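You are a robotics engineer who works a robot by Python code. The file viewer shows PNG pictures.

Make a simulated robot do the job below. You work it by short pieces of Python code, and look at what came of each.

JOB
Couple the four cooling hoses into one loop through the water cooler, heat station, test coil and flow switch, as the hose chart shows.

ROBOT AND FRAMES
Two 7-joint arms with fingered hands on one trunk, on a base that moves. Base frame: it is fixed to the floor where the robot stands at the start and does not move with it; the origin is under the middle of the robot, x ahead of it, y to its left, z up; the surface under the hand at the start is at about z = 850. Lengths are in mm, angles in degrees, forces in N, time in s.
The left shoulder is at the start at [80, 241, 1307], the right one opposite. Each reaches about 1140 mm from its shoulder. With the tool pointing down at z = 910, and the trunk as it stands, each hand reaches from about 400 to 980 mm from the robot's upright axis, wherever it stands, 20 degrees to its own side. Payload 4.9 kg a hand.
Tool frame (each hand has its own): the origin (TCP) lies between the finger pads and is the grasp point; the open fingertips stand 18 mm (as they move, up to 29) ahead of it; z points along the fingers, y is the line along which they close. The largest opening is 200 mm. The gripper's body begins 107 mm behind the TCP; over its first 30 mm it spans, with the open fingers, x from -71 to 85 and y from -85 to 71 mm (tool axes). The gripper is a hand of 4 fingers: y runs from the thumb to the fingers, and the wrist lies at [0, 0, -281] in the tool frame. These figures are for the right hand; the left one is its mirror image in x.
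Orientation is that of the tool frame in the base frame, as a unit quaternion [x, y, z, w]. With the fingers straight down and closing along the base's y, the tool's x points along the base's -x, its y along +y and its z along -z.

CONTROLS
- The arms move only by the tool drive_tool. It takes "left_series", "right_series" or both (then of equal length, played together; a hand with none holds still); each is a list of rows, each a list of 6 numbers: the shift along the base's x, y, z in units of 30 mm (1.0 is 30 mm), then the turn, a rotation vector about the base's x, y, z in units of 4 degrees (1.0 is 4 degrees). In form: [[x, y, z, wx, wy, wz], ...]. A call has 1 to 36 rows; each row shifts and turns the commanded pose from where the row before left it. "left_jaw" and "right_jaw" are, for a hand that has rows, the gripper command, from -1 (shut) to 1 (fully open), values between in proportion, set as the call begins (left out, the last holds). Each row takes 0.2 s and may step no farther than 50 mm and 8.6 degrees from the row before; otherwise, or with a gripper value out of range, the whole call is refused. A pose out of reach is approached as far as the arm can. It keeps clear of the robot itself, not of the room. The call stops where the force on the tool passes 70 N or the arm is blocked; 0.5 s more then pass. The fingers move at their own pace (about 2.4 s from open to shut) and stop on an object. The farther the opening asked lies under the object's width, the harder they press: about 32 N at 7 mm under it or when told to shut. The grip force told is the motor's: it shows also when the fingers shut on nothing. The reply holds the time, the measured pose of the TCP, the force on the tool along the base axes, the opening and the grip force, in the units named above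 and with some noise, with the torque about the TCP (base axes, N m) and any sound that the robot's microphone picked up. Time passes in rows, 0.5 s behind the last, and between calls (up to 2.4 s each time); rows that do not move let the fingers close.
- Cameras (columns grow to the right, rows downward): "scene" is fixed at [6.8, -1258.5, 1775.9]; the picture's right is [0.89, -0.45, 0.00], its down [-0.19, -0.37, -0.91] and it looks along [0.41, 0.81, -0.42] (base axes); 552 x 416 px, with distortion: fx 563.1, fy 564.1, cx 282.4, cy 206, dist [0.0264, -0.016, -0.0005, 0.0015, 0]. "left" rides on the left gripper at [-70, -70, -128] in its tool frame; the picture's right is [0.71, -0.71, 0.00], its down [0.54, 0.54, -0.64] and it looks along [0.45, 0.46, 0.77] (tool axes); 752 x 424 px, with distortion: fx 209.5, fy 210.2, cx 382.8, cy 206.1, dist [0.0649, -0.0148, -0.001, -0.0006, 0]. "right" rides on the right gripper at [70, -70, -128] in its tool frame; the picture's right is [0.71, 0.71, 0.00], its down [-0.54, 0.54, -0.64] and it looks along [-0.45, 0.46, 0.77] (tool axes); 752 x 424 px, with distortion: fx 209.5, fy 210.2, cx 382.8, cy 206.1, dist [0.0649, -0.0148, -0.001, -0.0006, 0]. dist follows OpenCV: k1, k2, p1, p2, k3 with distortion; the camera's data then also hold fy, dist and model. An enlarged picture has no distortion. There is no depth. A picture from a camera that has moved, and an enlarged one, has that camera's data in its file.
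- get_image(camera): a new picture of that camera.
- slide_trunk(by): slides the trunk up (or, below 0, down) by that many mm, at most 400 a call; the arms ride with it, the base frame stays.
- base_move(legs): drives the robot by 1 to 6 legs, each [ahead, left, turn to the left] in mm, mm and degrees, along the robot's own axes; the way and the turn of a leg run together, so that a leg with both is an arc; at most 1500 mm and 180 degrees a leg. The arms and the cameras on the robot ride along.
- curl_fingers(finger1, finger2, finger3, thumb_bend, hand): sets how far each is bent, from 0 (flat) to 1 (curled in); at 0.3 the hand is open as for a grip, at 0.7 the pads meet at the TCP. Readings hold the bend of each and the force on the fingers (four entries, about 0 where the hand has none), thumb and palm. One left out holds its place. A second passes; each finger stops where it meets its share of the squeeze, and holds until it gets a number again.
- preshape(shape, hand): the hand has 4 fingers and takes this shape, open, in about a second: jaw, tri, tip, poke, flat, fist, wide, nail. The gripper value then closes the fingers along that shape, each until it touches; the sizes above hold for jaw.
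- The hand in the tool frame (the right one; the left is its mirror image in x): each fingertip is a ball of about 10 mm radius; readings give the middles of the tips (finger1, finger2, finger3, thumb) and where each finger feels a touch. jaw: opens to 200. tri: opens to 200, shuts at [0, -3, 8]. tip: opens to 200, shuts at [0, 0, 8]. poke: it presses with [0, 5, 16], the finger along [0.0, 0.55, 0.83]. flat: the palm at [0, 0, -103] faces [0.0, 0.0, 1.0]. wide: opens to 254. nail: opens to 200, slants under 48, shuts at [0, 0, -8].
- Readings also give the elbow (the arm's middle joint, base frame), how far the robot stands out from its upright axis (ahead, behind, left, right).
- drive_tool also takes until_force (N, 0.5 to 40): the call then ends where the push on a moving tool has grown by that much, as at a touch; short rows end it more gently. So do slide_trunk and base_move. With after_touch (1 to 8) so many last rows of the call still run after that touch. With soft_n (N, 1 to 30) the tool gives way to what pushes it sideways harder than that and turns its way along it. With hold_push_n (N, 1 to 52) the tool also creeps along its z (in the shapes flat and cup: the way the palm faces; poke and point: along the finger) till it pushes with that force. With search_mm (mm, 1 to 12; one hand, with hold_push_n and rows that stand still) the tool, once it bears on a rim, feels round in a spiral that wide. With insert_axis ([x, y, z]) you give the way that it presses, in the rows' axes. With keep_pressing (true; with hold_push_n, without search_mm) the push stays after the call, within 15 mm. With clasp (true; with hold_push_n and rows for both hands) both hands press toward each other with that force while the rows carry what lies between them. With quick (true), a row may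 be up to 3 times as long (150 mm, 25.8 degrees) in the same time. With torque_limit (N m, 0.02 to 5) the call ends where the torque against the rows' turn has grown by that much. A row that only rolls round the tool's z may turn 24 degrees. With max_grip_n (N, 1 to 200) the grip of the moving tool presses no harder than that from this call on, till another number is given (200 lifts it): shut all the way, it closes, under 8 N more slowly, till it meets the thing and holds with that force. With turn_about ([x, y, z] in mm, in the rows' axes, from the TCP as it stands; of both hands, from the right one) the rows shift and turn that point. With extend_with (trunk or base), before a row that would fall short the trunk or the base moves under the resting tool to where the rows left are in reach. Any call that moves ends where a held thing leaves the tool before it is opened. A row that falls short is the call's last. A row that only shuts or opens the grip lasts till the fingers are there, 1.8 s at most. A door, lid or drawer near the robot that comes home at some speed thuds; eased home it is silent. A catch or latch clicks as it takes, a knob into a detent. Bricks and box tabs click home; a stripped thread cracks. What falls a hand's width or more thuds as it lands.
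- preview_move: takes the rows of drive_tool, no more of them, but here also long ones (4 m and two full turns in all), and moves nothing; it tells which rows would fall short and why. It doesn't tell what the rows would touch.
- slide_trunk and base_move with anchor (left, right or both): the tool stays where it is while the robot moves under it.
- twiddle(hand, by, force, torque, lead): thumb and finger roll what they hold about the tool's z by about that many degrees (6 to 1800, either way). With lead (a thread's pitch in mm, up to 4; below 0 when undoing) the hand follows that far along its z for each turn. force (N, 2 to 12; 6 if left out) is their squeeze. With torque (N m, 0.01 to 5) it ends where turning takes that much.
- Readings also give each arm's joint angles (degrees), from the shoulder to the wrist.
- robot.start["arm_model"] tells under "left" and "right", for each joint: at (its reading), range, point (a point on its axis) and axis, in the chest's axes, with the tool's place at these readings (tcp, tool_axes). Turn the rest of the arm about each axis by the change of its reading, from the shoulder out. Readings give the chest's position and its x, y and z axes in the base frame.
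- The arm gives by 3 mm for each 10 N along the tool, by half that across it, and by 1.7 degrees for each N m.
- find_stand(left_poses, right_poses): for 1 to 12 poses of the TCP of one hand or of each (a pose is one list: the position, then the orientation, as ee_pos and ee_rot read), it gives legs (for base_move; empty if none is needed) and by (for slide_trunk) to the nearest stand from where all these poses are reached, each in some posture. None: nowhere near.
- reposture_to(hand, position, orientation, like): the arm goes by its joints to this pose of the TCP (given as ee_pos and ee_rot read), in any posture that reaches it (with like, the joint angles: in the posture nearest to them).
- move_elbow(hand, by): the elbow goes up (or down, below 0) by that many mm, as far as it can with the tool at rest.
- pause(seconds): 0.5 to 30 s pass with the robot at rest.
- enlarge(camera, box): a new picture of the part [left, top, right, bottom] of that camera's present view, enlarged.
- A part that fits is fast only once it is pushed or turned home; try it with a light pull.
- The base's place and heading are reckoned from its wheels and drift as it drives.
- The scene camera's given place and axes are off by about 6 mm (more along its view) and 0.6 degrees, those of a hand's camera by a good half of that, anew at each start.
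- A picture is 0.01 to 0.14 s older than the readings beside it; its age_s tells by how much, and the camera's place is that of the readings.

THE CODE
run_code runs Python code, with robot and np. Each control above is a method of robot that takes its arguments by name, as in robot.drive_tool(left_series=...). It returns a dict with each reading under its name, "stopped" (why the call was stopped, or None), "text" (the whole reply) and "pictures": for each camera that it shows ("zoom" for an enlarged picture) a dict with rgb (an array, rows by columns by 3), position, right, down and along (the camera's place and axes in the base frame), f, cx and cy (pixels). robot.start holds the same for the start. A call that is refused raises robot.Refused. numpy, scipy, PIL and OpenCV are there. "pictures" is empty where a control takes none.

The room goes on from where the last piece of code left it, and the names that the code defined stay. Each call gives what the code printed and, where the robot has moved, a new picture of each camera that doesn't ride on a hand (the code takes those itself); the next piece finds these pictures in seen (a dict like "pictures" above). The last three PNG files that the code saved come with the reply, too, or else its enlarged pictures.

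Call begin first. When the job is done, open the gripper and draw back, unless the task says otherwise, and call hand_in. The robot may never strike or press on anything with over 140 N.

Request:
begin()

```text
The code runs in /workdir/runs/start0.
t: 0.0
left_ee_pos: [297.6, 701.1, 1276.0]
left_ee_rot: [-0.001, 1.0, -0.001, -0.001]
left_ft_force: [-0.2, 0.1, -0.7]
left_ft_torque: [-0.04, -0.01, -0.01]
left_gripper_width: 199.8
left_finger_force: 0.1
left_shape: jaw
left_bend: [0.3, 0.3, 0.3, 0.3]
left_finger forces: [0.0, 0.1, 0.0, 0.0, 0.0, 0.1]
left_fingertips: [[-109.9, 0.5, 8.3], [-0.3, 110.7, 8.1], [109.8, -0.4, 8.5], [-0.2, -109.6, 8.2]]
left_joint angles: [7.6, 113.0, 73.5, 109.6, -117.1, -96.7, -32.2]
left_elbow: [478.8, 333.2, 1491.6]
right_ee_pos: [645.1, -15.7, 1330.3]
right_ee_rot: [0.001, 1.0, -0.001, 0.0]
right_ft_force: [-0.2, 0.1, -0.8]
right_ft_torque: [-0.02, 0.0, 0.0]
right_gripper_width: 200.1
right_finger_force: 0.1
right_shape: jaw
right_bend: [0.3, 0.3, 0.3, 0.3]
right_finger forces: [0.0, 0.1, 0.0, 0.0, 0.0, 0.1]
right_fingertips: [[109.1, 0.0, 8.9], [0.4, 109.0, 7.5], [-108.7, -0.7, 8.6], [0.3, -109.8, 8.7]]
right_joint angles: [21.0, 103.5, -64.3, 88.5, 104.0, -115.2, -16.3]
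right_elbow: [493.8, -359.5, 1429.3]
trunk travel left (down, up): [-325.0, 515.0]
robot x, y, heading: [2.6, -0.8, -0.2]
stands out: [765.0, 300.0, 822.0, 444.0]
chest position: [6.2, 3.3, 1306.7]
chest axes: [[1.0, 0.0, -0.0047], [0.0, 1.0, -0.0014], [0.0047, 0.0014, 1.0]]
at 0 s; pictures: scene
```

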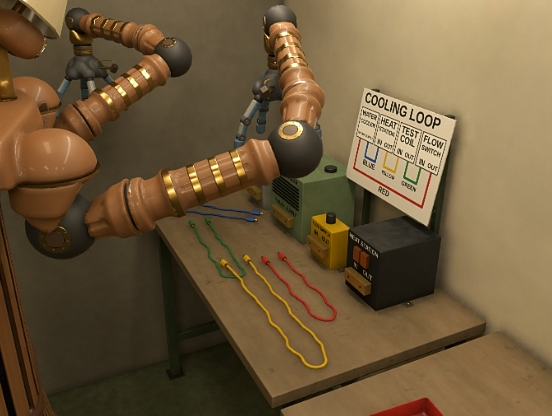

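```python
from PIL import Image
import cv2, json
def save(p,name):
    Image.fromarray(np.asarray(p['rgb']).astype(np.uint8)).save(name)
print(robot.start.keys())
print(robot.start['arm_model'])
z=robot.enlarge(camera='scene',box=[340,80,470,230]); save(z['pictures']['zoom'],'chart.png')
for c in ['left','right']:
    r=robot.get_image(camera=c); p=r['pictures'][c]; save(p,c+'.png')
    print({k:v for k,v in p.items() if k!='rgb'})
```

```text
dict_keys(['stopped', 'text', 't', 'left_ee_pos', 'left_ee_rot', 'left_ft_force', 'left_ft_torque', 'left_gripper_width', 'left_finger_force', 'left_shape', 'left_bend', 'left_finger forces', 'left_fingertips', 'left_joint angles', 'left_elbow', 'right_ee_pos', 'right_ee_rot', 'right_ft_force', 'right_ft_torque', 'right_gripper_width', 'right_finger_force', 'right_shape', 'right_bend', 'right_finger forces', 'right_fingertips', 'right_joint angles', 'right_elbow', 'trunk travel left (down, up)', 'robot x, y, heading', 'stands out', 'chest position', 'chest axes', 'pictures', 'arm_model'])
{'left': {'at': [7.65, 112.97, 73.5, 109.62, -117.1, -96.72, -32.22], 'range': [[-107.0, 107.0], [-66.0, 124.0], [-147.0, 147.0], [2.0, 147.0], [-164.0, 164.0], [-115.0, 115.0], [-172.0, 172.0]], 'point': [[73.4, 239.0, 111.1], [73.9, 239.2, 0.8], [196.1, 255.5, 53.8], [471.3, 332.4, 188.2], [433.4, 461.1, 222.2], [284.5, 696.9, 254.2], [285.0, 697.0, 184.2]], 'axis': [[-0.0047, -0.0014, 1.0], [0.1331, -0.9911, -0.0007], [-0.9107, -0.122, -0.3947], [-0.3372, -0.3325, 0.8808], [0.5306, -0.8399, -0.114], [0.8459, 0.5333, 0.0079], [-0.0083, -0.0017, 1.0]], 'slides': [False, False, False, False, False, False, False], 'tcp': [286.8, 697.4, -26.5], 'tool_axes': [[-1.0, -0.0001, -0.0083], [-0.0001, 1.0, 0.0017], [0.0083, 0.0017, -1.0]]}, 'right': {'at':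 [21.02, 103.49, -64.34, 88.48, 103.98, -115.21, -16.29], 'range': [[-107.0, 107.0], [-66.0, 124.0], [-147.0, 147.0], [2.0, 147.0], [-164.0, 164.0], [-115.0, 115.0], [-172.0, 172.0]], 'point': [[73.4, -242.9, 110.5], [73.9, -242.7, 0.2], [195.5, -289.6, 32.0], [488.7, -362.6, 123.7], [559.2, -263.4, 189.7], [629.6, -19.9, 310.3], [630.2, -19.8, 240.3]], 'axis': [[0.0047, 0.0014, -1.0], [-0.3587, -0.9334, -0.0029], [0.9066, -0.3492, 0.237], [-0.3556, -0.33, 0.8744], [0.2511, 0.8675, 0.4295], [0.9595, -0.2815, 0.0077], [0.0085, 0.0016, -1.0]], 'slides': [False, False, False, False, False, False, False], 'tcp': [632.0, -19.4, 29.6], 'tool_axes': [[-1.0, 0.001, -0.0085], [0.001, 1.0, 0.0016], [0.0085, 0.0016, -1.0]]}}
{'position': array([ 367.4,  631.5, 1404.2]), 'right': array([-0.7083, -0.706 ,  0.0008]), 'down': array([-0.5402,  0.5426,  0.6434]), 'along': array([-0.4547,  0.4552, -0.7656]), 'f': 209.5, 'cx': 382.8, 'cy': 206.1, 'fy': 210.2, 'dist': array([ 0.0649, -0.0148, -0.001 , -0.0006,  0.    ]), 'model': 'radial', 'age_s': 0.098}
{'position': array([ 575.3,  -87.5, 1458.5]), 'right': array([-0.706 ,  0.7082,  0.    ]), 'down': array([0.5431, 0.5413, 0.6419]), 'along': array([ 0.4546,  0.4532, -0.7668]), 'f': 209.5, 'cx': 382.8, 'cy': 206.1, 'fy': 210.2, 'dist': array([ 0.0649, -0.0148, -0.001 , -0.0006,  0.    ]), 'model': 'radial', 'age_s': 0.095}
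at 0 s; pictures: chart.png, left.png, right.png
```

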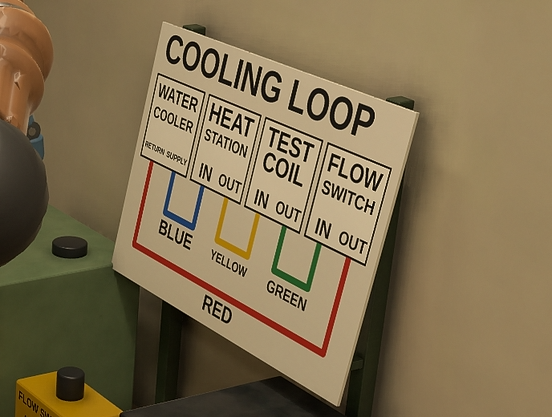

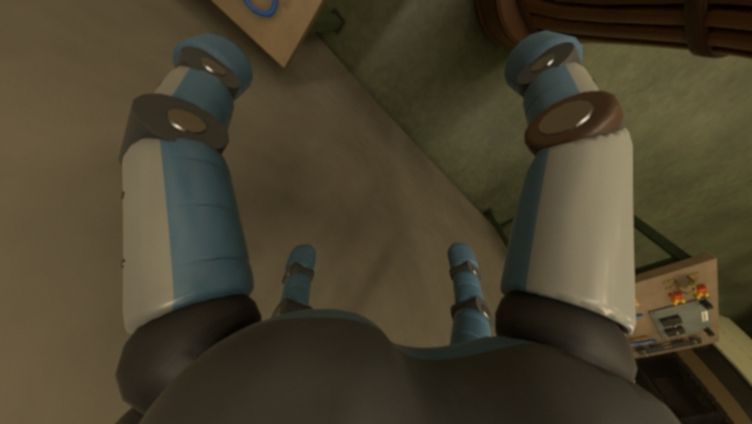

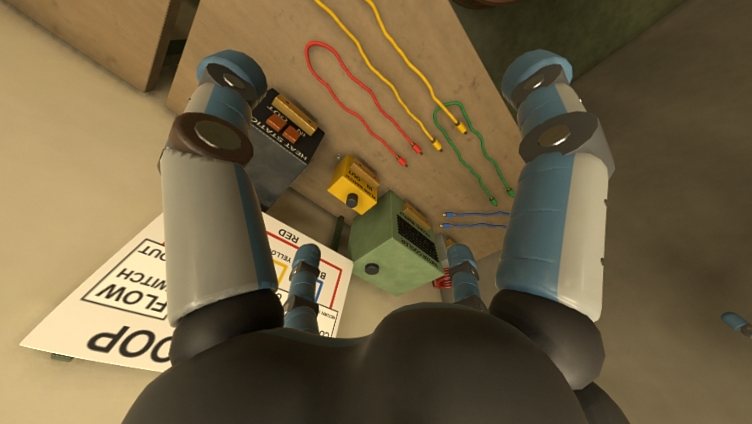

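```python
z=robot.enlarge(camera='scene',box=[240,150,400,310]); save(z['pictures']['zoom'],'a.png')
z=robot.enlarge(camera='scene',box=[180,190,300,280]); save(z['pictures']['zoom'],'b.png')
z=robot.enlarge(camera='right',box=[330,110,530,300]); save(z['pictures']['zoom'],'c.png')
print({k:v for k,v in z['pictures']['zoom'].items() if k!='rgb'}, z['pictures']['zoom']['rgb'].shape)
```

```text
{'position': array([ 575.3,  -87.5, 1458.5]), 'right': array([-0.706 ,  0.7082,  0.    ]), 'down': array([0.5431, 0.5413, 0.6419]), 'along': array([ 0.4546,  0.4532, -0.7668]), 'f': 472.1, 'cx': 273.5, 'cy': 212.3, 'age_s': 0.095} (421, 752, 3)
at 0 s; pictures: a.png, b.png, c.png
```

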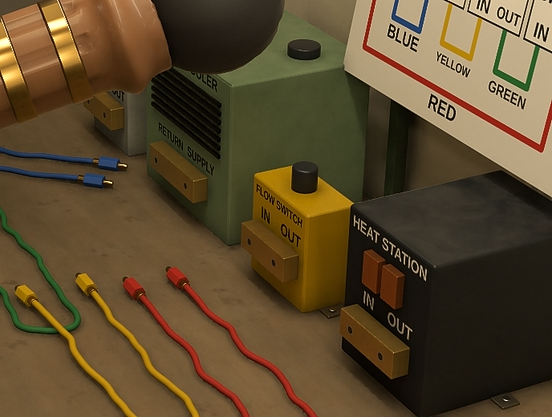

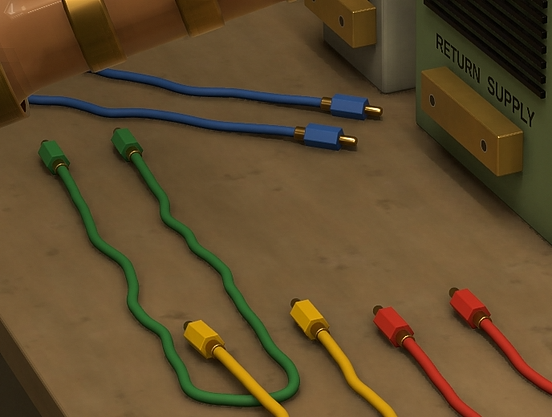

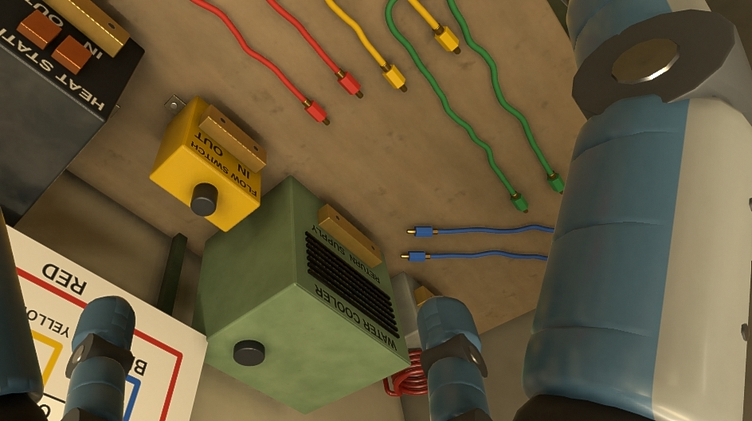

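```python
from scipy.spatial.transform import Rotation as R
np.set_printoptions(precision=1,suppress=True,linewidth=160)
def ray(p,u,v):
    f=p['f']; fy=p.get('fy',f)
    if 'dist' in p and p['dist'] is not None:
        K=np.array([[f,0,p['cx']],[0,fy,p['cy']],[0,0,1.]])
        xy=cv2.undistortPointsIter(np.array([[[u,v]]],float),K,np.array(p['dist'],float),None,None,(cv2.TERM_CRITERIA_COUNT|cv2.TERM_CRITERIA_EPS,50,1e-9))[0,0]
    else: xy=np.array([(u-p['cx'])/f,(v-p['cy'])/fy])
    d=xy[0]*np.array(p['right'])+xy[1]*np.array(p['down'])+np.array(p['along'])
    return np.array(p['position'],float),d/np.linalg.norm(d)
def onz(p,u,v,z):
    o,d=ray(p,u,v); return o+d*(z-o[2])/d[2]
def onplane(p,u,v,p0,n):
    o,d=ray(p,u,v); return o+d*np.dot(np.array(p0)-o,n)/np.dot(d,n)
def tri(obs):
    A=np.zeros((3,3));b=np.zeros(3);rs=[]
    for p,u,v in obs:
        o,d=ray(p,u,v);M=np.eye(3)-np.outer(d,d);A+=M;b+=M@o;rs.append((o,M))
    x=np.linalg.solve(A,b)
    return x,np.array([np.linalg.norm(M@(x-o)) for o,M in rs])
def proj(p,X):
    X=np.atleast_2d(np.array(X,float))-np.array(p['position'])
    x=X@np.array(p['right']);y=X@np.array(p['down']);zz=X@np.array(p['along'])
    x=x/zz;y=y/zz
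    if 'dist' in p and p['dist'] is not None:
        k1,k2,p1,p2,k3=p['dist'];r2=x*x+y*y
        rad=1+k1*r2+k2*r2*r2+k3*r2**3
        x,y=x*rad+2*p1*x*y+p2*(r2+2*x*x),y*rad+p1*(r2+2*y*y)+2*p2*x*y
    return np.c_[x*p['f']+p['cx'],y*p.get('fy',p['f'])+p['cy']]
def zoom(cam,box,name=None):
    z=robot.enlarge(camera=cam,box=[int(b) for b in box])['pictures']['zoom']
    if name: save(z,name)
    return z
A=zoom('scene',[240,150,400,310]);B=zoom('scene',[180,190,300,280]);C=zoom('right',[330,110,530,300])
print({k:v for k,v in A.items() if k!='rgb'})
for nm,b,c in [('blue1',(348,107),(417,256)),('blue2',(322,137),(424,231)),('g1',(125,143),(519,201)),('g2',(53,156),(555,182)),('y1',(203,338),(447,39)),('y2',(309,318),(394,77)),('r1',(393,326),(349,83)),('r2',(469,307),(317,111)),('ret',(432,100),(359,249)),('sup',(484,145),(336,218))]:
    print(nm,*tri([(B,*b),(C,*c)]))
print('flowIN',*tri([(A,252,250),(C,249,147)]));print('flowOUT',*tri([(A,274,264),(C,222,124)]))
Rr=robot.get_image(camera='right')['pictures']['right']
S=robot.start['pictures']['scene']
for q in [(272,402),(484,322),(155,222)]: print(onz(S,*q,850))
```

```text
{'position': array([    6.8, -1258.5,  1775.9]), 'right': array([ 0.9, -0.5,  0. ]), 'down': array([-0.2, -0.4, -0.9]), 'along': array([ 0.4,  0.8, -0.4]), 'f': 1471.1, 'cx': 177.9, 'cy': 146.0, 'age_s': 0.113}
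blue1 [814.5 541.8 845.9] [14. 14.]
blue2 [771.6 499.7 844.8] [13.6 13.6]
g1 [623.9 566.4 838. ] [14.1 14.1]
g2 [564.2 575.2 834.5] [13.8 13.8]
y1 [561.9 234.  846.8] [12.7 12.7]
y2 [640.2 226.  848.7] [12.8 12.8]
r1 [688.1 187.2 851.3] [12.6 12.6]
r2 [746.7 185.6 853.9] [11.8 11.8]
ret [828.5 386.2 920.1] [23.9 23.9]
sup [827.3 316.  909.9] [13.9 13.9]
flowIN [831.3 138.8 899.5] [15.3 15.3]
flowOUT [829.9  86.7 905.3] [13. 13.]
[ 422.7 -381.5  850. ]
[1067.7 -372.   850. ]
[431.5 638.  850. ]
at 0 s; pictures: 008_zoom.png, 009_zoom.png, 010_zoom.png
```

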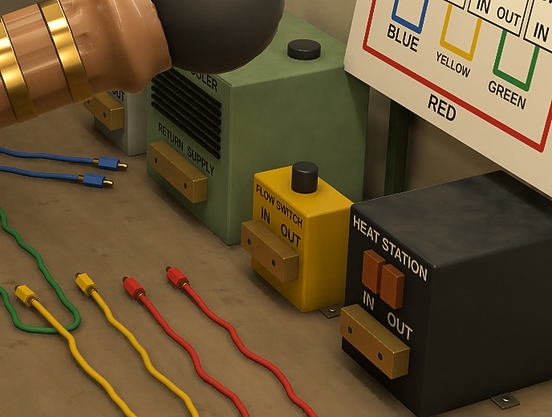

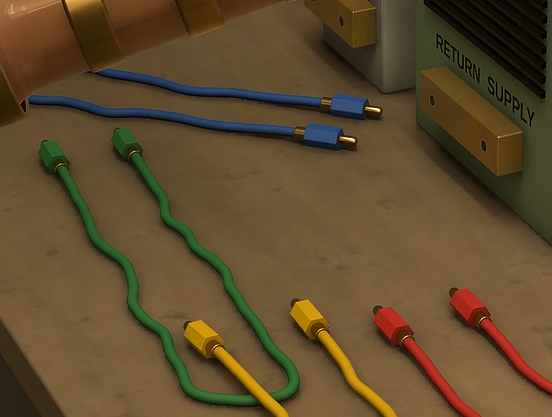

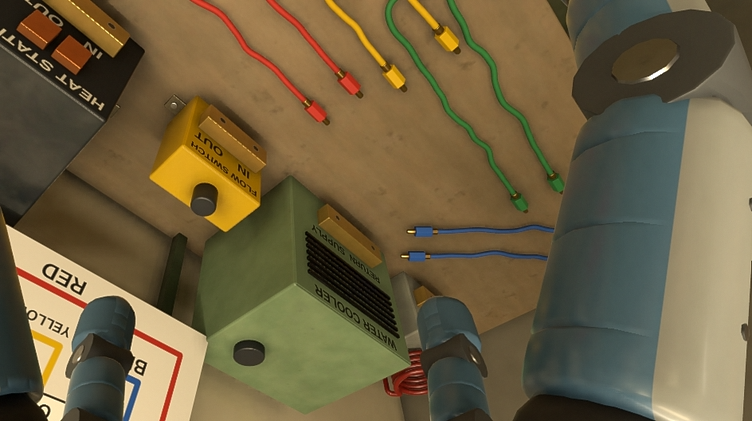

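```python
ST={'last':robot.start}
def upd(r):
    ST['last']=r; return r
def pose(h,r=None):
    r=r or ST['last']; return np.array(r[h+'_ee_pos'],float),R.from_quat(r[h+'_ee_rot'])
def brief(r,h):
    print('t',r['t'],h,'pos',np.array(r[h+'_ee_pos']),'q',r[h+'_ee_rot'],'F',r[h+'_ft_force'],'w',r[h+'_gripper_width'],'grip',r[h+'_finger_force'],'stop',r['stopped'])
def fing(r,h):
    print(r[h+'_shape'],'bend',r[h+'_bend'],'ff',r[h+'_finger forces'],'tips',r[h+'_fingertips'],'w',r[h+'_gripper_width'])
h='right'
r=upd(robot.preshape(shape='tip',hand=h)); fing(r,h)
r=upd(robot.drive_tool(right_series=[[0]*6],right_jaw=-0.6)); fing(r,h); print(r['text']); print(r['pictures'].keys())
save(robot.get_image(camera='right')['pictures']['right'],'a.png')
r=upd(robot.curl_fingers(finger1=1.0,finger3=1.0,hand=h)); fing(r,h)
r=upd(robot.pause(seconds=2)); fing(r,h)
save(robot.get_image(camera='right')['pictures']['right'],'b.png')
zoom('scene',[210,40,330,170],'c.png')
```

```text
tip bend [0.0, 0.3, 0.0, 0.3] ff [0.1, 0.0, 0.0, 0.1, 0.0, 0.0] tips [[140.5, 0.1, -8.2], [0.4, 109.0, 7.5], [-140.6, -0.3, -8.0], [0.3, -109.8, 8.7]] w 200.1
tip bend [0.0, 0.62, 0.0, 0.62] ff [0.0, 0.0, 0.0, 0.0, 0.1, 0.0] tips [[146.0, 0.3, -12.4], [-0.2, 29.9, 8.6], [-146.0, 0.3, -12.3], [-0.2, -29.7, 8.5]] w 39.1
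t: 5.1
left_ee_pos: [297.1, 700.9, 1276.0]
left_ee_rot: [-0.001, 1.0, -0.001, -0.001]
left_ft_force: [0.7, -0.5, 0.0]
left_mean force: [0.09, -0.03, -0.2]
left_ft_torque: [-0.01, -0.02, -0.02]
left_gripper_width: 199.8
left_finger_force: 0.0
left_shape: jaw
left_bend: [0.3, 0.3, 0.3, 0.3]
left_finger forces: [0.1, 0.0, 0.0, 0.0, 0.1, 0.1]
left_fingertips: [[-109.9, 0.5, 8.3], [-0.3, 110.7, 8.1], [109.8, -0.4, 8.5], [-0.2, -109.6, 8.2]]
left_joint angles: [7.7, 113.0, 73.5, 109.6, -117.2, -96.7, -32.3]
left_elbow: [476.3, 335.5, 1491.0]
right_ee_pos: [643.0, -18.1, 1333.2]
right_ee_rot: [0.001, 1.0, -0.001, -0.001]
right_ft_force: [0.9, -0.3, -0.2]
right_mean force: [0.13, 0.12, -0.06]
right_ft_torque: [0.0, 0.02, -0.04]
right_gripper_width: 39.1
right_finger_force: 0.1
right_shape: tip
right_bend: [0.0, 0.62, 0.0, 0.62]
right_finger forces: [0.0, 0.0, 0.0, 0.0, 0.1, 0.0]
right_fingertips: [[146.0, 0.3, -12.4], [-0.2, 29.9, 8.6], [-146.0, 0.3, -12.3], [-0.2, -29.7, 8.5]]
right_joint angles: [21.2, 103.5, -64.2, 88.8, 104.1, -115.3, -16.1]
right_elbow: [494.6, -360.9, 1428.5]
right joints allow a turn about the tool's z of: [190.0, -150.0]
trunk travel left (down, up): [-325.0, 515.0]
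robot x, y, heading: [2.6, -0.8, -0.2]
stands out: [802.0, 300.0, 821.0, 446.0]
chest position: [6.1, 3.2, 1306.7]
chest axes: [[1.0, 0.0, -0.0046], [0.0, 1.0, -0.0013], [0.0046, 0.0013, 1.0]]
dict_keys([])
fingers bend [0.36, 0.62, 0.36, 0.62] ff [0.1, 0.0, 0.0, 0.0, 0.0, 0.1] tips [[92.9, 0.1, 13.3], [-0.2, 29.9, 8.6], [-92.7, -0.2, 13.7], [-0.2, -29.7, 8.5]] w 82.6
fingers bend [0.75, 0.62, 0.75, 0.62] ff [0.1, 0.0, 0.0, 0.1, 0.1, 0.0] tips [[7.1, 0.0, -6.1], [-0.2, 29.9, 8.6], [-7.0, 0.9, -5.5], [-0.2, -29.7, 8.5]] w 18.9
at 8 s; pictures: scene, a.png, b.png, c.png
```

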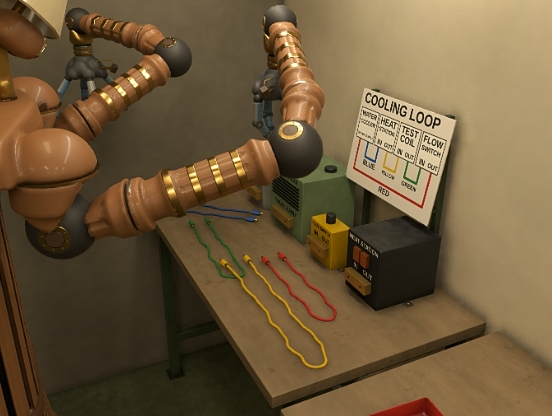

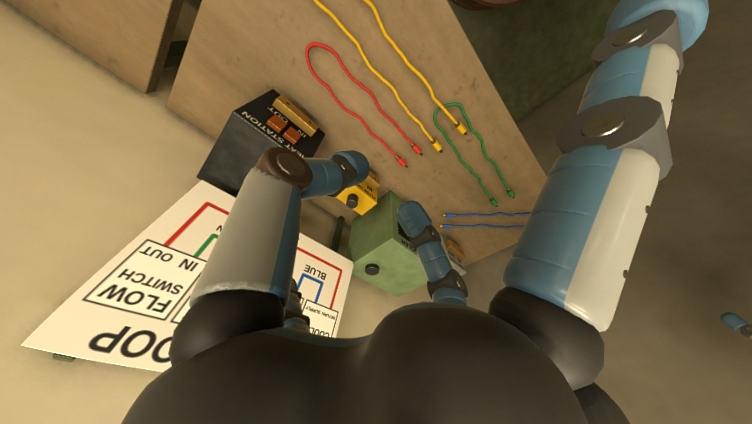

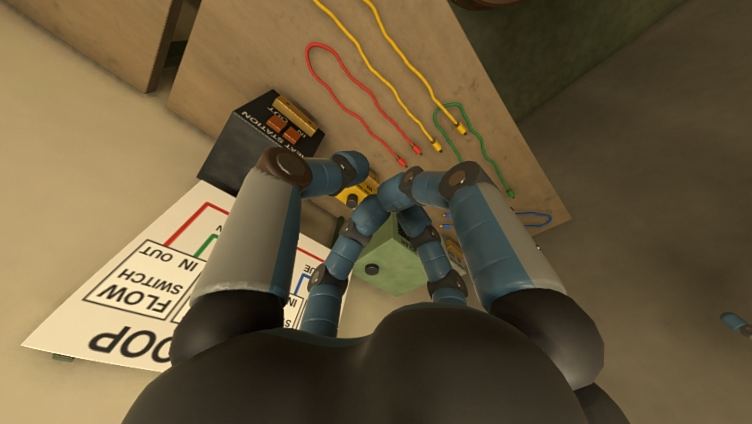

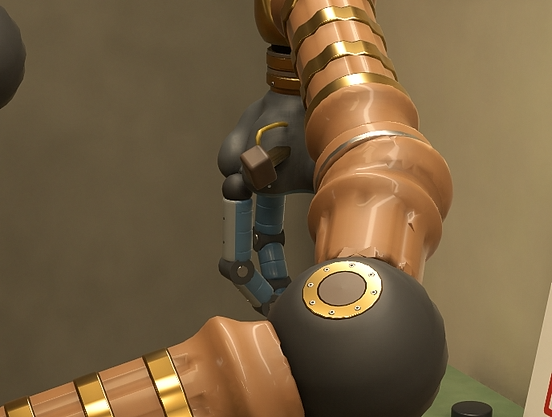

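```python
r=upd(robot.pause(seconds=3)); fing(r,h)
r=upd(robot.curl_fingers(finger1=0.5,hand=h));r=upd(robot.pause(seconds=3)); fing(r,h)
r=upd(robot.curl_fingers(finger1=1.0,hand=h));r=upd(robot.pause(seconds=3)); fing(r,h)
for s in ['fist','poke','flat','tri','nail']:
    r=upd(robot.preshape(shape=s,hand=h));r=upd(robot.pause(seconds=3)); fing(r,h)
    if s in('tri','nail'):
        for j in (-0.6,-0.85):
            r=upd(robot.drive_tool(right_series=[[0]*6],right_jaw=j)); r=upd(robot.pause(seconds=2)); fing(r,h)
    if s in ('fist','tri','nail'): save(robot.get_image(camera='right')['pictures']['right'],s+'.png')
```

```text
fingers bend [0.75, 0.62, 0.75, 0.62] ff [0.0, 0.0, 0.1, 0.0, 0.0, 0.0] tips [[7.1, 0.0, -6.1], [-0.2, 29.9, 8.6], [-7.0, 0.9, -5.5], [-0.2, -29.7, 8.5]] w 19.0
fingers bend [0.5, 0.62, 1.0, 0.62] ff [0.1, 0.0, 0.1, 0.1, 0.0, 0.0] tips [[58.4, -0.3, 7.6], [-0.2, 29.9, 8.6], [26.8, -0.2, -56.6], [-0.2, -29.7, 8.5]] w 51.6
fingers bend [0.88, 0.62, 1.0, 0.63] ff [0.1, 0.1, 0.1, 0.0, 0.0, 0.0] tips [[-13.5, 0.1, -30.8], [-0.2, 29.9, 8.6], [26.5, -0.8, -61.1], [-0.2, -29.7, 8.5]] w 37.8
fist bend [0.73, 0.8, 1.0, 0.62] ff [0.1, 0.1, 0.0, 0.0, 0.1, 0.0] tips [[11.2, -15.9, -3.9], [-2.8, -2.6, -14.5], [29.7, 0.7, -111.0], [-0.4, -15.7, -14.1]] w 0.1
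poke bend [0.75, 0.75, 0.75, 0.82] ff [0.0, 0.0, 0.1, 0.0, 0.1, 0.1] tips [[34.2, 0.3, -39.3], [-0.2, 34.1, -38.2], [-34.3, 1.1, -37.8], [-0.4, 0.4, 8.1]] w 0.1
flat bend [0.57, 0.56, 0.57, 0.77] ff [0.1, 0.0, 0.0, 0.0, 0.1, 0.0] tips [[32.1, 5.0, 17.8], [-0.7, 36.8, 20.6], [-31.7, 2.3, 18.1], [0.2, 27.5, -10.6]] w 195.3
tri bend [0.3, 0.3, 0.3, 0.31] ff [0.0, 0.0, 0.0, 0.1, 0.0, 0.0] tips [[109.3, 0.7, 8.7], [0.3, 108.2, 9.4], [-109.2, -0.2, 9.6], [0.1, -109.4, 8.0]] w 199.2
tri bend [0.62, 0.62, 0.62, 0.62] ff [0.0, 0.1, 0.0, 0.0, 0.0, 0.1] tips [[28.8, 0.1, 7.8], [-0.2, 30.1, 8.1], [-29.8, -0.2, 7.8], [-0.4, -30.4, 7.5]] w 40.8
tri bend [0.67, 0.67, 0.67, 0.67] ff [0.1, 0.1, 0.1, 0.1, 0.0, 0.0] tips [[16.9, 0.0, 7.7], [0.1, 17.7, 8.2], [-16.9, 0.1, 7.8], [0.1, -16.5, 7.6]] w 14.9
nail bend [0.0, 0.3, 0.0, 0.3] ff [0.1, 0.0, 0.1, 0.0, 0.0, 0.0] tips [[145.2, 0.5, -11.9], [-0.3, 109.3, 7.8], [-146.1, 0.3, -13.4], [0.3, -109.8, 7.5]] w 198.9
nail bend [0.0, 0.67, 0.0, 0.57] ff [0.1, 0.1, 0.0, 0.0, 0.0, 0.0] tips [[145.1, -0.2, -12.1], [0.6, 28.9, -7.7], [-143.6, 0.5, -9.7], [-0.9, -30.5, -7.9]] w 40.1
nail bend [0.0, 0.73, 0.0, 0.62] ff [0.0, 0.1, 0.0, 0.0, 0.0, 0.1] tips [[139.0, 0.5, -7.3], [-0.3, 17.3, -7.7], [-146.1, -0.1, -13.7], [-0.2, -17.0, -7.9]] w 14.4
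at 59 s; pictures: scene, fist.png, tri.png, nail.png
```

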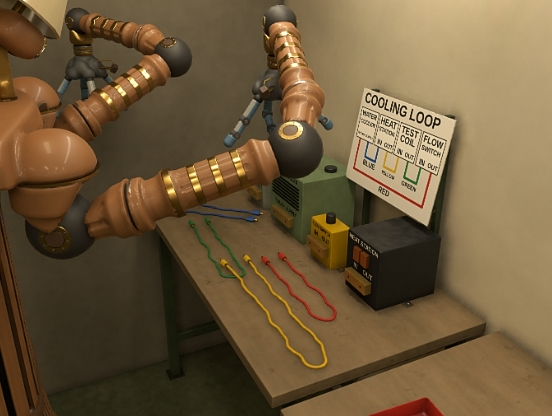

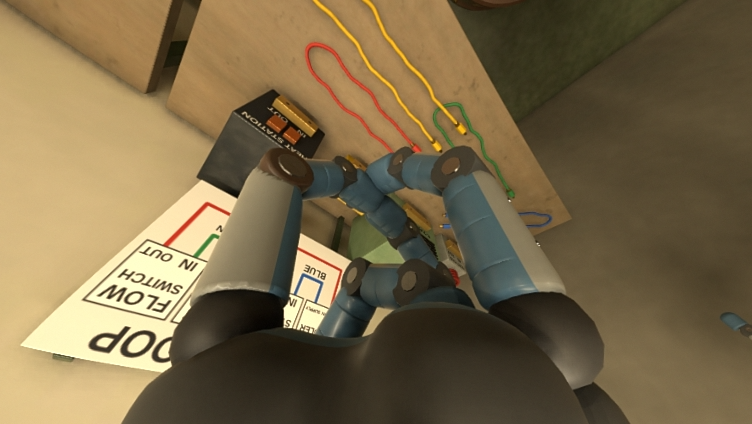

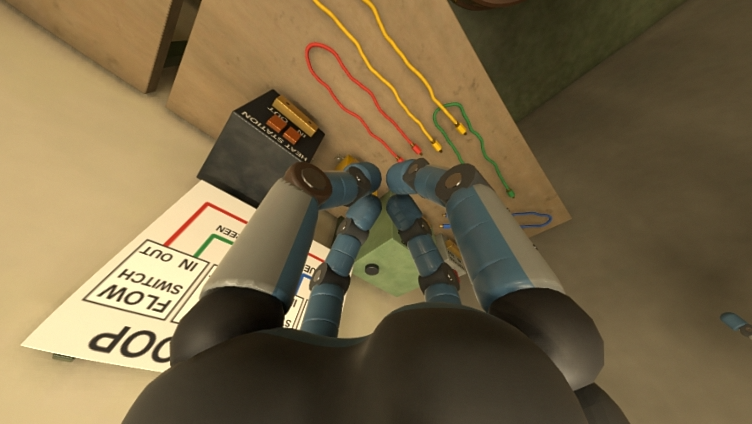

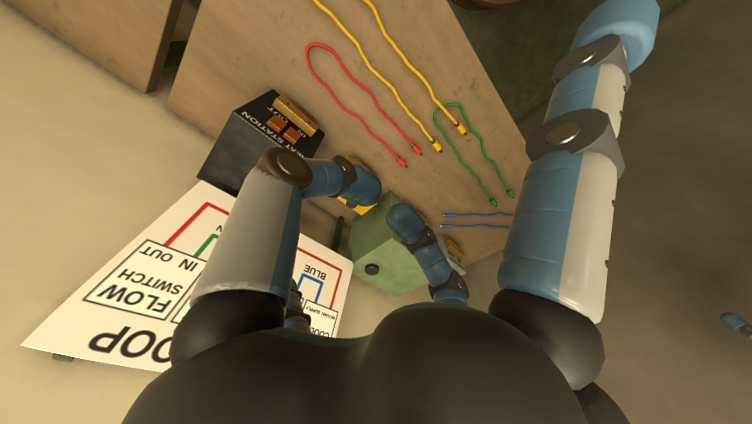

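```python
L=robot.get_image(camera='left')['pictures']['left']
for q in [(335,55),(420,135),(490,212)]: print('wall foot',onz(L,*q,0))
for q in [(284,66),(320,5),(215,5)]: print('table',onz(L,*q,850))
Rr=robot.get_image(camera='right')['pictures']['right']
for q in [(571,220),(450,3),(167,108),(500,250)]: print('table R',onz(Rr,*q,850))
def Rt(psi,th,roll=0):
    return R.from_euler('z',psi,degrees=True)*R.from_euler('y',-th,degrees=True)*R.from_euler('x',roll,degrees=True)*R.from_quat([0,1,0,0])
def rows_between(p0,r0,p1,r1,step=25,astep=5,nmin=1):
    dp=np.array(p1,float)-p0; dr=(r1*r0.inv()).as_rotvec(degrees=True)
    n=int(max(nmin,np.ceil(np.linalg.norm(dp)/step),np.ceil(np.linalg.norm(dr)/astep)))
    return [list(map(float,np.r_[dp/n/30,dr/n/4]))]*n
def goto(h,p,rot=None,step=25,astep=5,show=True,**kw):
    p0,r0=pose(h)
    if rot is None: rot=r0
    rows=rows_between(p0,r0,p,rot,step,astep)
    while rows:
        r=upd(robot.drive_tool(**{h+'_series':rows[:36]},**kw)); rows=rows[36:]
        if r['stopped']: break
    p1,r1=pose(h)
    if show: print('goto',h,'pos',p1,'err',p1-np.array(p),'aerr',(r1*rot.inv()).as_rotvec(degrees=True),'F',r[h+'_ft_force'],'stop',r['stopped'],'elbow',r[h+'_elbow'])
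    return r
def prev(h,p,rot):
    p0,r0=pose(h)
    return robot.preview_move(**{h+'_series':rows_between(p0,r0,p,rot,40,8)})['text']
def pic(c,name=None):
    r=robot.get_image(camera=c); p=r['pictures'][c]
    if name: save(p,name)
    return p
r=upd(robot.preshape(shape='wide',hand='right'));r=upd(robot.pause(seconds=2)); fing(r,'right')
print(prev('right',[620,-60,1100],Rt(-20,10)))
```

```text
wall foot [455.4 900.2   0. ]
wall foot [-204.8  843.8    0. ]
wall foot [-1189.8   845.1     0. ]
table [467.2 831.8 850. ]
table [464.6 697.5 850. ]
table [598.4 836.6 850. ]
table R [471.8 834.2 850. ]
table R [456.8 -10.8 850. ]
table R [1098.5 -363.2  850. ]
table R [744.  824.4 850. ]
wide bend [0.1, 0.11, 0.11, 0.0] ff [0.0, 0.0, 0.0, 0.0, 0.0, 0.1] tips [[138.4, -0.3, -9.0], [0.3, 137.9, -8.8], [-138.1, -0.5, -8.6], [-0.7, -137.6, -11.8]] w 254.0
every row is in reach
right fingertips at the last pose, as now bent (base frame): [[490.0, -12.0, 1082.0], [666.0, 71.0, 1107.0], [746.0, -105.0, 1131.0], [572.0, -187.0, 1110.0]]
at 62 s; pictures: scene
```

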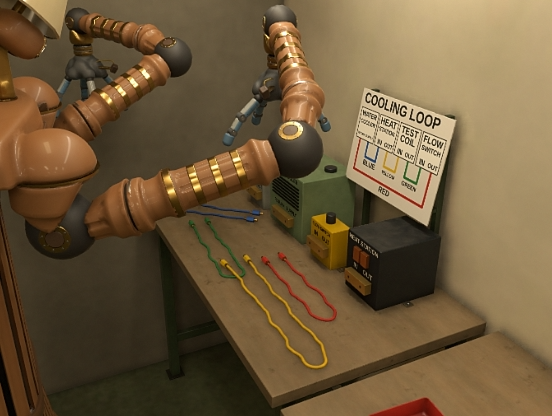

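```python
print(prev('left',[560,520,1120],Rt(0,10)))
r=goto('right',[620,-60,1100],Rt(-20,10))
P1=pic('right','a.png')
r=goto('left',[560,520,1120],Rt(0,10))
P2=pic('left','b.png')
print(r['left_joint angles'],r['right_joint angles'])
```

```text
every row is in reach
left fingertips at the last pose, as now bent (base frame): [[670.0, 518.0, 1133.0], [562.0, 629.0, 1114.0], [453.0, 519.0, 1094.0], [561.0, 409.0, 1113.0]]
goto right pos [ 617.2  -59.7 1097.5] err [-2.8  0.3 -2.5] aerr [-0.  -0.1  0.2] F [-0.4, 0.0, 0.1] stop None elbow [474.9, -448.0, 1361.8]
goto left pos [ 559.9  516.9 1120.9] err [-0.1 -3.1  0.9] aerr [0.2 0.1 0.1] F [-0.4, -0.5, -0.9] stop None elbow [498.6, 103.6, 1388.2]
[-23.7, 99.6, 84.0, 118.0, -91.2, -91.4, -4.6] [33.2, 96.7, -85.4, 115.9, 88.0, -93.1, 12.4]
at 68 s; pictures: scene, a.png, b.png
```

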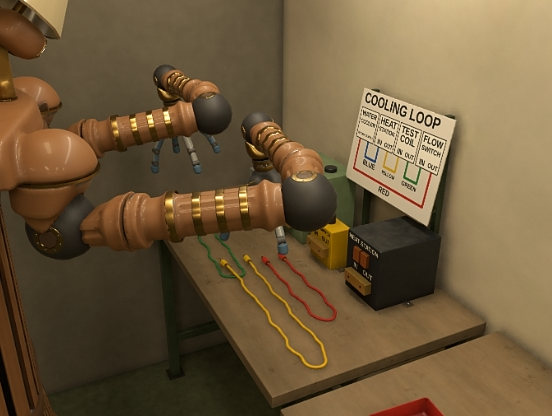

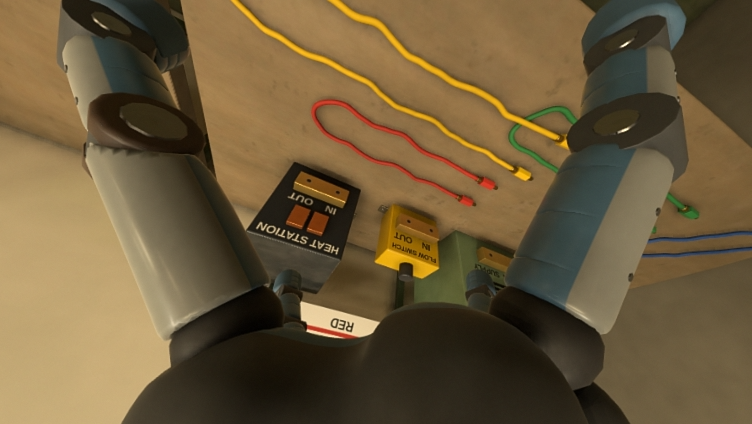

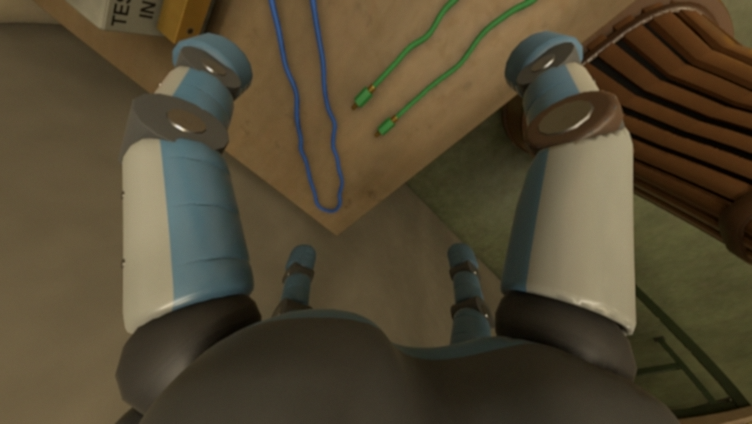

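```python
Z1=zoom('left',[320,70,445,140],'a.png')
Z2=zoom('right',[430,155,555,225],'b.png')
Z3=zoom('right',[270,155,395,225],'c.png')
print(Z1['f'],Z2['f'],Z1['position'],Z1['along'])
```

```text
1274.7 1270.8 [ 605.7  446.3 1259.9] [-0.3  0.5 -0.8]
at 68 s; pictures: a.png, b.png, c.png
```

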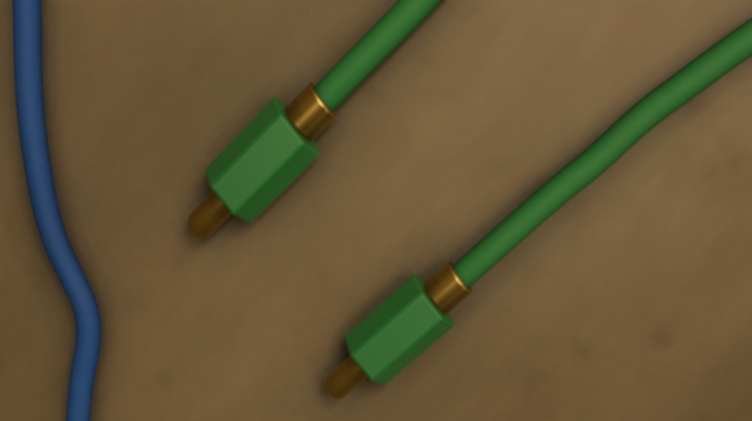

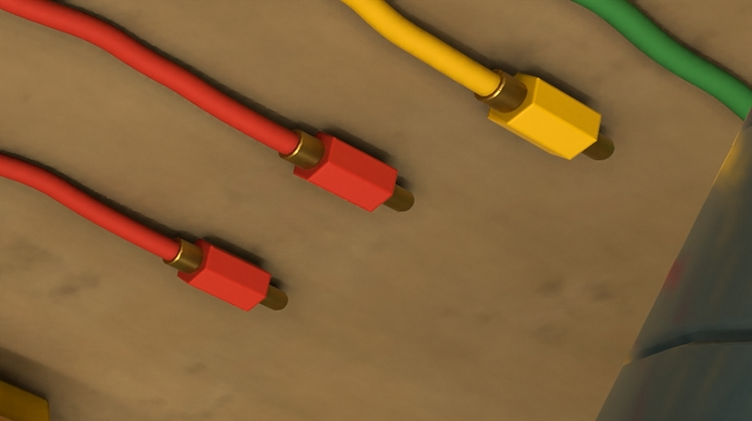

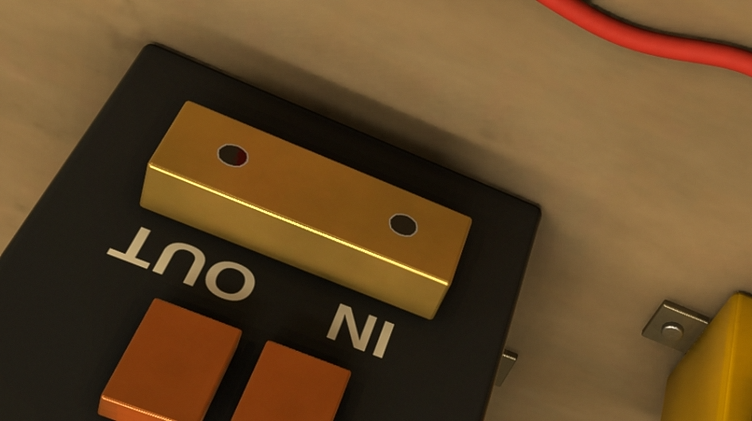

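```python
def settle(h,p,rot,tol=0.6,n=3,**kw):
    for i in range(n):
        p0,r0=pose(h)
        e=np.array(p)-p0; a=(rot*r0.inv()).as_rotvec(degrees=True)
        if np.linalg.norm(e)<tol and np.linalg.norm(a)<0.3: break
        r=upd(robot.drive_tool(**{h+'_series':rows_between(p0,r0,p,rot)+[[0]*6]},**kw))
        if r['stopped']: print('STOP',r['stopped']);break
    return ST['last']
for i in range(4):
    r=robot.get_image(camera='right'); print(r.get('right_ee_pos'),r['pictures']['right']['position'])
for i in range(4):
    r=upd(robot.pause(seconds=0.5)); print(r['right_ee_pos'],r['right_ee_rot'])
for nm,a,c in [('hOUT',(233,155),(350,329)),('hIN',(403,224),(380,356))]:
    print(nm,onplane(Z3,*a,[830,0,0],[1,0,0]),onz(Z3,*a,905))
def zoom_at(cam,X,w=125,name=None,base=None):
    p=base or pic(cam)
    u,v=proj(p,X)[0]; hh=w*424/752
    l=np.clip(u-w/2,0,752-w);t=np.clip(v-hh/2,0,424-hh)
    return zoom(cam,[round(l),round(t),round(l+w),round(t+hh)],name)
r=goto('right',[640,-20,1020],Rt(-45,25))
save(pic('right'),'a.png')
Z4=zoom_at('right',[830,-120,905],name='b.png')
Z5=zoom_at('right',[830,100,905],name='c.png')
```

```text
None [ 509.1  -97.4 1211.4]
None [ 509.1  -97.4 1211.4]
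None [ 509.1  -97.4 1211.4]
None [ 509.1  -97.4 1211.4]
[616.8, -60.7, 1098.0] [0.171, 0.981, -0.014, 0.087]
[616.8, -60.7, 1098.0] [0.171, 0.981, -0.014, 0.087]
[616.8, -60.7, 1098.0] [0.171, 0.981, -0.014, 0.087]
[616.8, -60.7, 1098.0] [0.171, 0.981, -0.014, 0.087]
hOUT [ 830.  -149.   913.7] [ 839.3 -150.5  905. ]
hIN [830.  -90.5 914.2] [839.9 -90.3 905. ]
goto right pos [ 642.   -20.2 1021.7] err [ 2.  -0.2  1.7] aerr [ 0.   0.2 -0.3] F [-0.1, 0.5, -0.7] stop None elbow [516.8, -345.6, 1344.1]
at 72 s; pictures: scene, a.png, b.png, c.png
```

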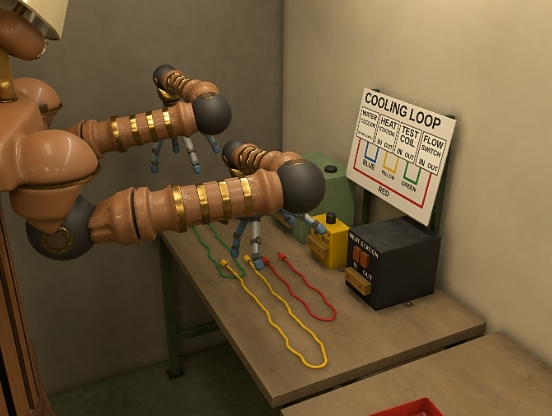

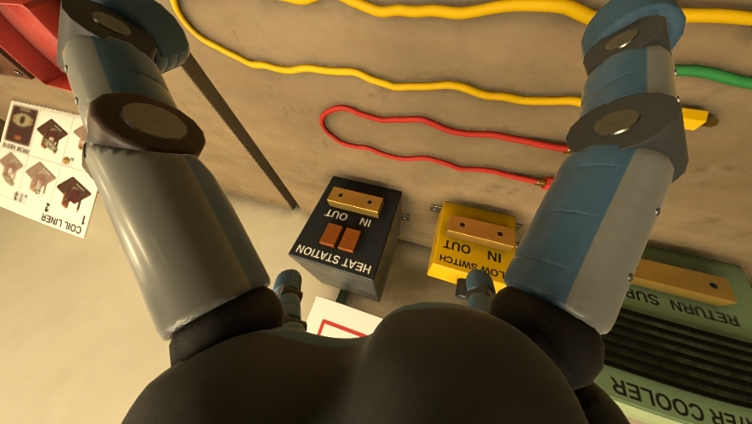

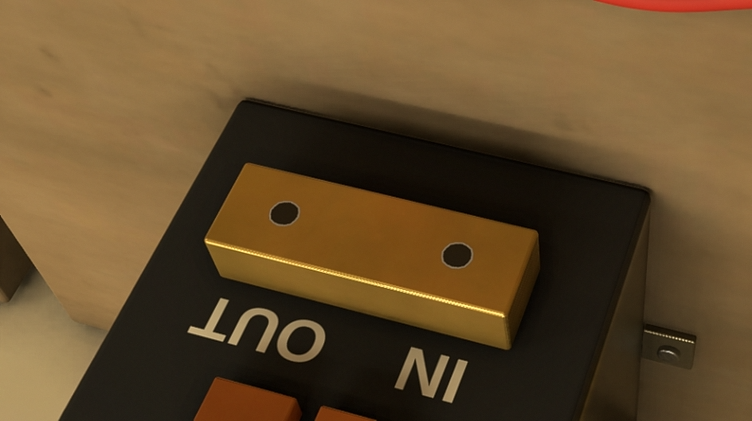

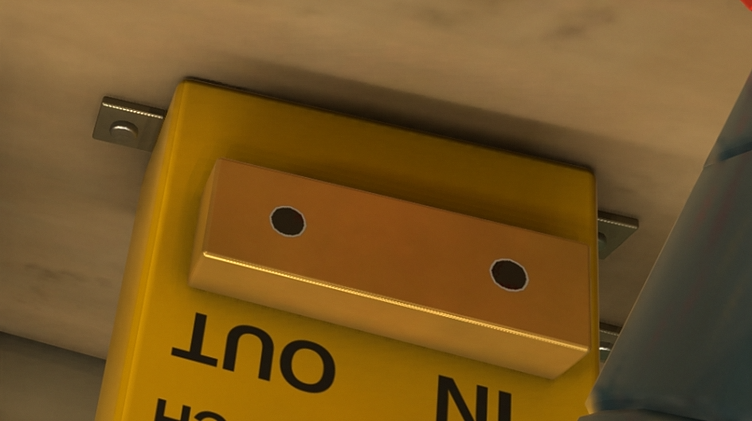

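```python
def find_holes(z,rmin=6,rmax=70):
    im=np.asarray(z['rgb']).astype(np.float32); g=cv2.GaussianBlur(im[...,0],(0,0),1.0)
    out=[]
    for th in (45,60,75,90):
        m=(g<th).astype(np.uint8)
        cs,_=cv2.findContours(m,cv2.RETR_LIST,cv2.CHAIN_APPROX_NONE)
        for c in cs:
            if len(c)<25: continue
            a=cv2.contourArea(c); (x,y),(w,hh),an=cv2.fitEllipse(c)
            if not(rmin<max(w,hh)/2<rmax) or min(w,hh)/max(w,hh)<0.35: continue
            if abs(a/(np.pi*w*hh/4)-1)>0.04: continue
            pts=c[:,0,:]-[x,y]; ca,sa=np.cos(np.radians(an)),np.sin(np.radians(an))
            e=np.sqrt(((pts@[ca,sa])/(w/2))**2+((pts@[-sa,ca])/(hh/2))**2)
            if e.std()>0.05: continue
            if not(0<=x<g.shape[1] and 0<=y<g.shape[0]) or g[int(y),int(x)]>th: continue
            out.append((x,y,w,hh,an,th))
    res=[]
    for o in out:
        for k in res:
            if np.hypot(k[0][0]-o[0],k[0][1]-o[1])<5: k.append(o);break
        else: res.append([o])
    return [np.mean(np.array(k)[:,:4],0) for k in res]
for z in (Z3,Z4,Z5): print(find_holes(z))
HO={'hOUT':np.array([830,-149,913.]),'hIN':np.array([830,-90,913.]),'fOUT':np.array([830,75,913.]),'fIN':np.array([830,135,913.])}
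print(tri([(Z3,*find_holes(Z3)[-1][:2]),(Z4,285,213)]))
for k in find_holes(Z5): print(onplane(Z5,k[0],k[1],[830,0,0],[1,0,0]))
```

```text
[array([229.8, 280.5,  32. ,  39.4]), array([402.8, 224.5,  16.9,  24.7]), array([232.1, 154.9,  17.7,  26.6])]
[array([300.7, 340.3,  32.9,  40.5]), array([456.8, 255. ,  21.2,  26.4]), array([284.1, 213. ,  19.7,  25.7])]
[array([508.7, 274.5,  24.6,  34.5]), array([287.3, 220.9,  24.1,  31.4])]
(array([ 833.3, -149.5,  911.3]), array([0.5, 0.5]))
[830.  133.1 916.2]
[830.   75.5 915.8]
at 72 s; pictures: none, as the robot has not moved
```

```python
HO={'hOUT':np.array([833,-149.5,912.]),'hIN':np.array([833,-90,912.]),'fOUT':np.array([833,76,913.]),'fIN':np.array([833,135,913.]),
    'cSUP':np.array([833,322,913.]),'cRET':np.array([833,392,913.])}
OBS={'right':[],'left':[]}
def slim(p): return {k:v for k,v in p.items() if k!='rgb'}
def look_holes(cam,names,tolmm=12,rec=True,w=125):
    base=pic(cam); got={}
    for n in names:
        X=HO[n]
        d=X-base['position']
        if d@base['along']<0.35*np.linalg.norm(d): continue
        u,v=proj(base,X)[0]
        if not(15<u<737 and 15<v<409): continue
        z=zoom_at(cam,X,w=w,base=base); uv=proj(z,X)[0]; sc=z['f']/(d@z['along'])
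        c=[k for k in find_holes(z) if np.hypot(k[0]-uv[0],k[1]-uv[1])<tolmm*sc and 5*sc<max(k[2],k[3])<13*sc*np.linalg.norm(d)/(d@z['along'])]
        if c:
            k=min(c,key=lambda k:np.hypot(k[0]-uv[0],k[1]-uv[1]))
            got[n]=(slim(z),k[0],k[1])
            if rec: OBS[cam].append((n,slim(z),k[0],k[1],ST['last']['t']))
    print(cam,{n:onplane(*g,HO[n],[1,0,0]).round(1).tolist() for n,g in got.items()})
    return got
look_holes('right',list(HO))
for p,ps,th in [([640,-150,1020],-20,25),([640,-60,1020],0,30),([620,60,1040],-60,20),([640,-220,1040],10,20),([660,-100,1120],-45,0),([620,20,1060],-20,20),([600,120,1080],-45,10)]:
    r=goto('right',p,Rt(ps,th),show=False)
    r=upd(robot.pause(seconds=0.5))
    print(r['right_ee_pos'],r['stopped'])
    look_holes('right',list(HO))
```

```text
right {'hOUT': [833.0, -149.2, 912.0], 'hIN': [833.0, -90.0, 912.5], 'fOUT': [833.0, 76.1, 914.0], 'fIN': [833.0, 134.2, 914.3], 'cRET': [833.0, 387.5, 916.5]}
[640.4, -148.1, 1019.1] None
right {'hOUT': [833.0, -149.0, 910.4], 'hIN': [833.0, -90.0, 910.7], 'fOUT': [833.0, 75.9, 912.1], 'fIN': [833.0, 134.2, 912.4]}
[641.6, -61.0, 1018.9] None
right {'hOUT': [833.0, -147.4, 910.4], 'hIN': [833.0, -88.2, 910.7], 'fOUT': [833.0, 78.4, 911.8], 'fIN': [833.0, 136.9, 912.0], 'cSUP': [833.0, 306.2, 913.2]}
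[628.1, 20.2, 1032.4] None
right {'hOUT': [833.0, -147.9, 912.3], 'hIN': [833.0, -88.7, 912.6], 'fOUT': [833.0, 78.0, 913.3], 'fIN': [833.0, 136.5, 913.5]}
[627.3, 15.9, 1033.7] None
right {'hOUT': [833.0, -147.3, 912.0], 'hIN': [833.0, -88.2, 912.4], 'fOUT': [833.0, 78.3, 913.6], 'fIN': [833.0, 136.8, 913.9]}
[627.3, 15.9, 1033.7] None
right {'hOUT': [833.0, -147.3, 912.1], 'hIN': [833.0, -88.2, 912.4], 'fOUT': [833.0, 78.4, 913.6], 'fIN': [833.0, 136.8, 913.9]}
[627.3, 15.9, 1033.7] None
right {'hOUT': [833.0, -147.3, 912.1], 'hIN': [833.0, -88.2, 912.4], 'fOUT': [833.0, 78.4, 913.6], 'fIN': [833.0, 136.8, 913.9]}
[627.3, 15.9, 1033.7] None
right {'hOUT': [833.0, -147.3, 912.1], 'hIN': [833.0, -88.2, 912.4], 'fOUT': [833.0, 78.4, 913.6], 'fIN': [833.0, 136.8, 913.9]}
at 83 s; pictures: scene, 144_zoom.png, 145_zoom.png, 146_zoom.png
```

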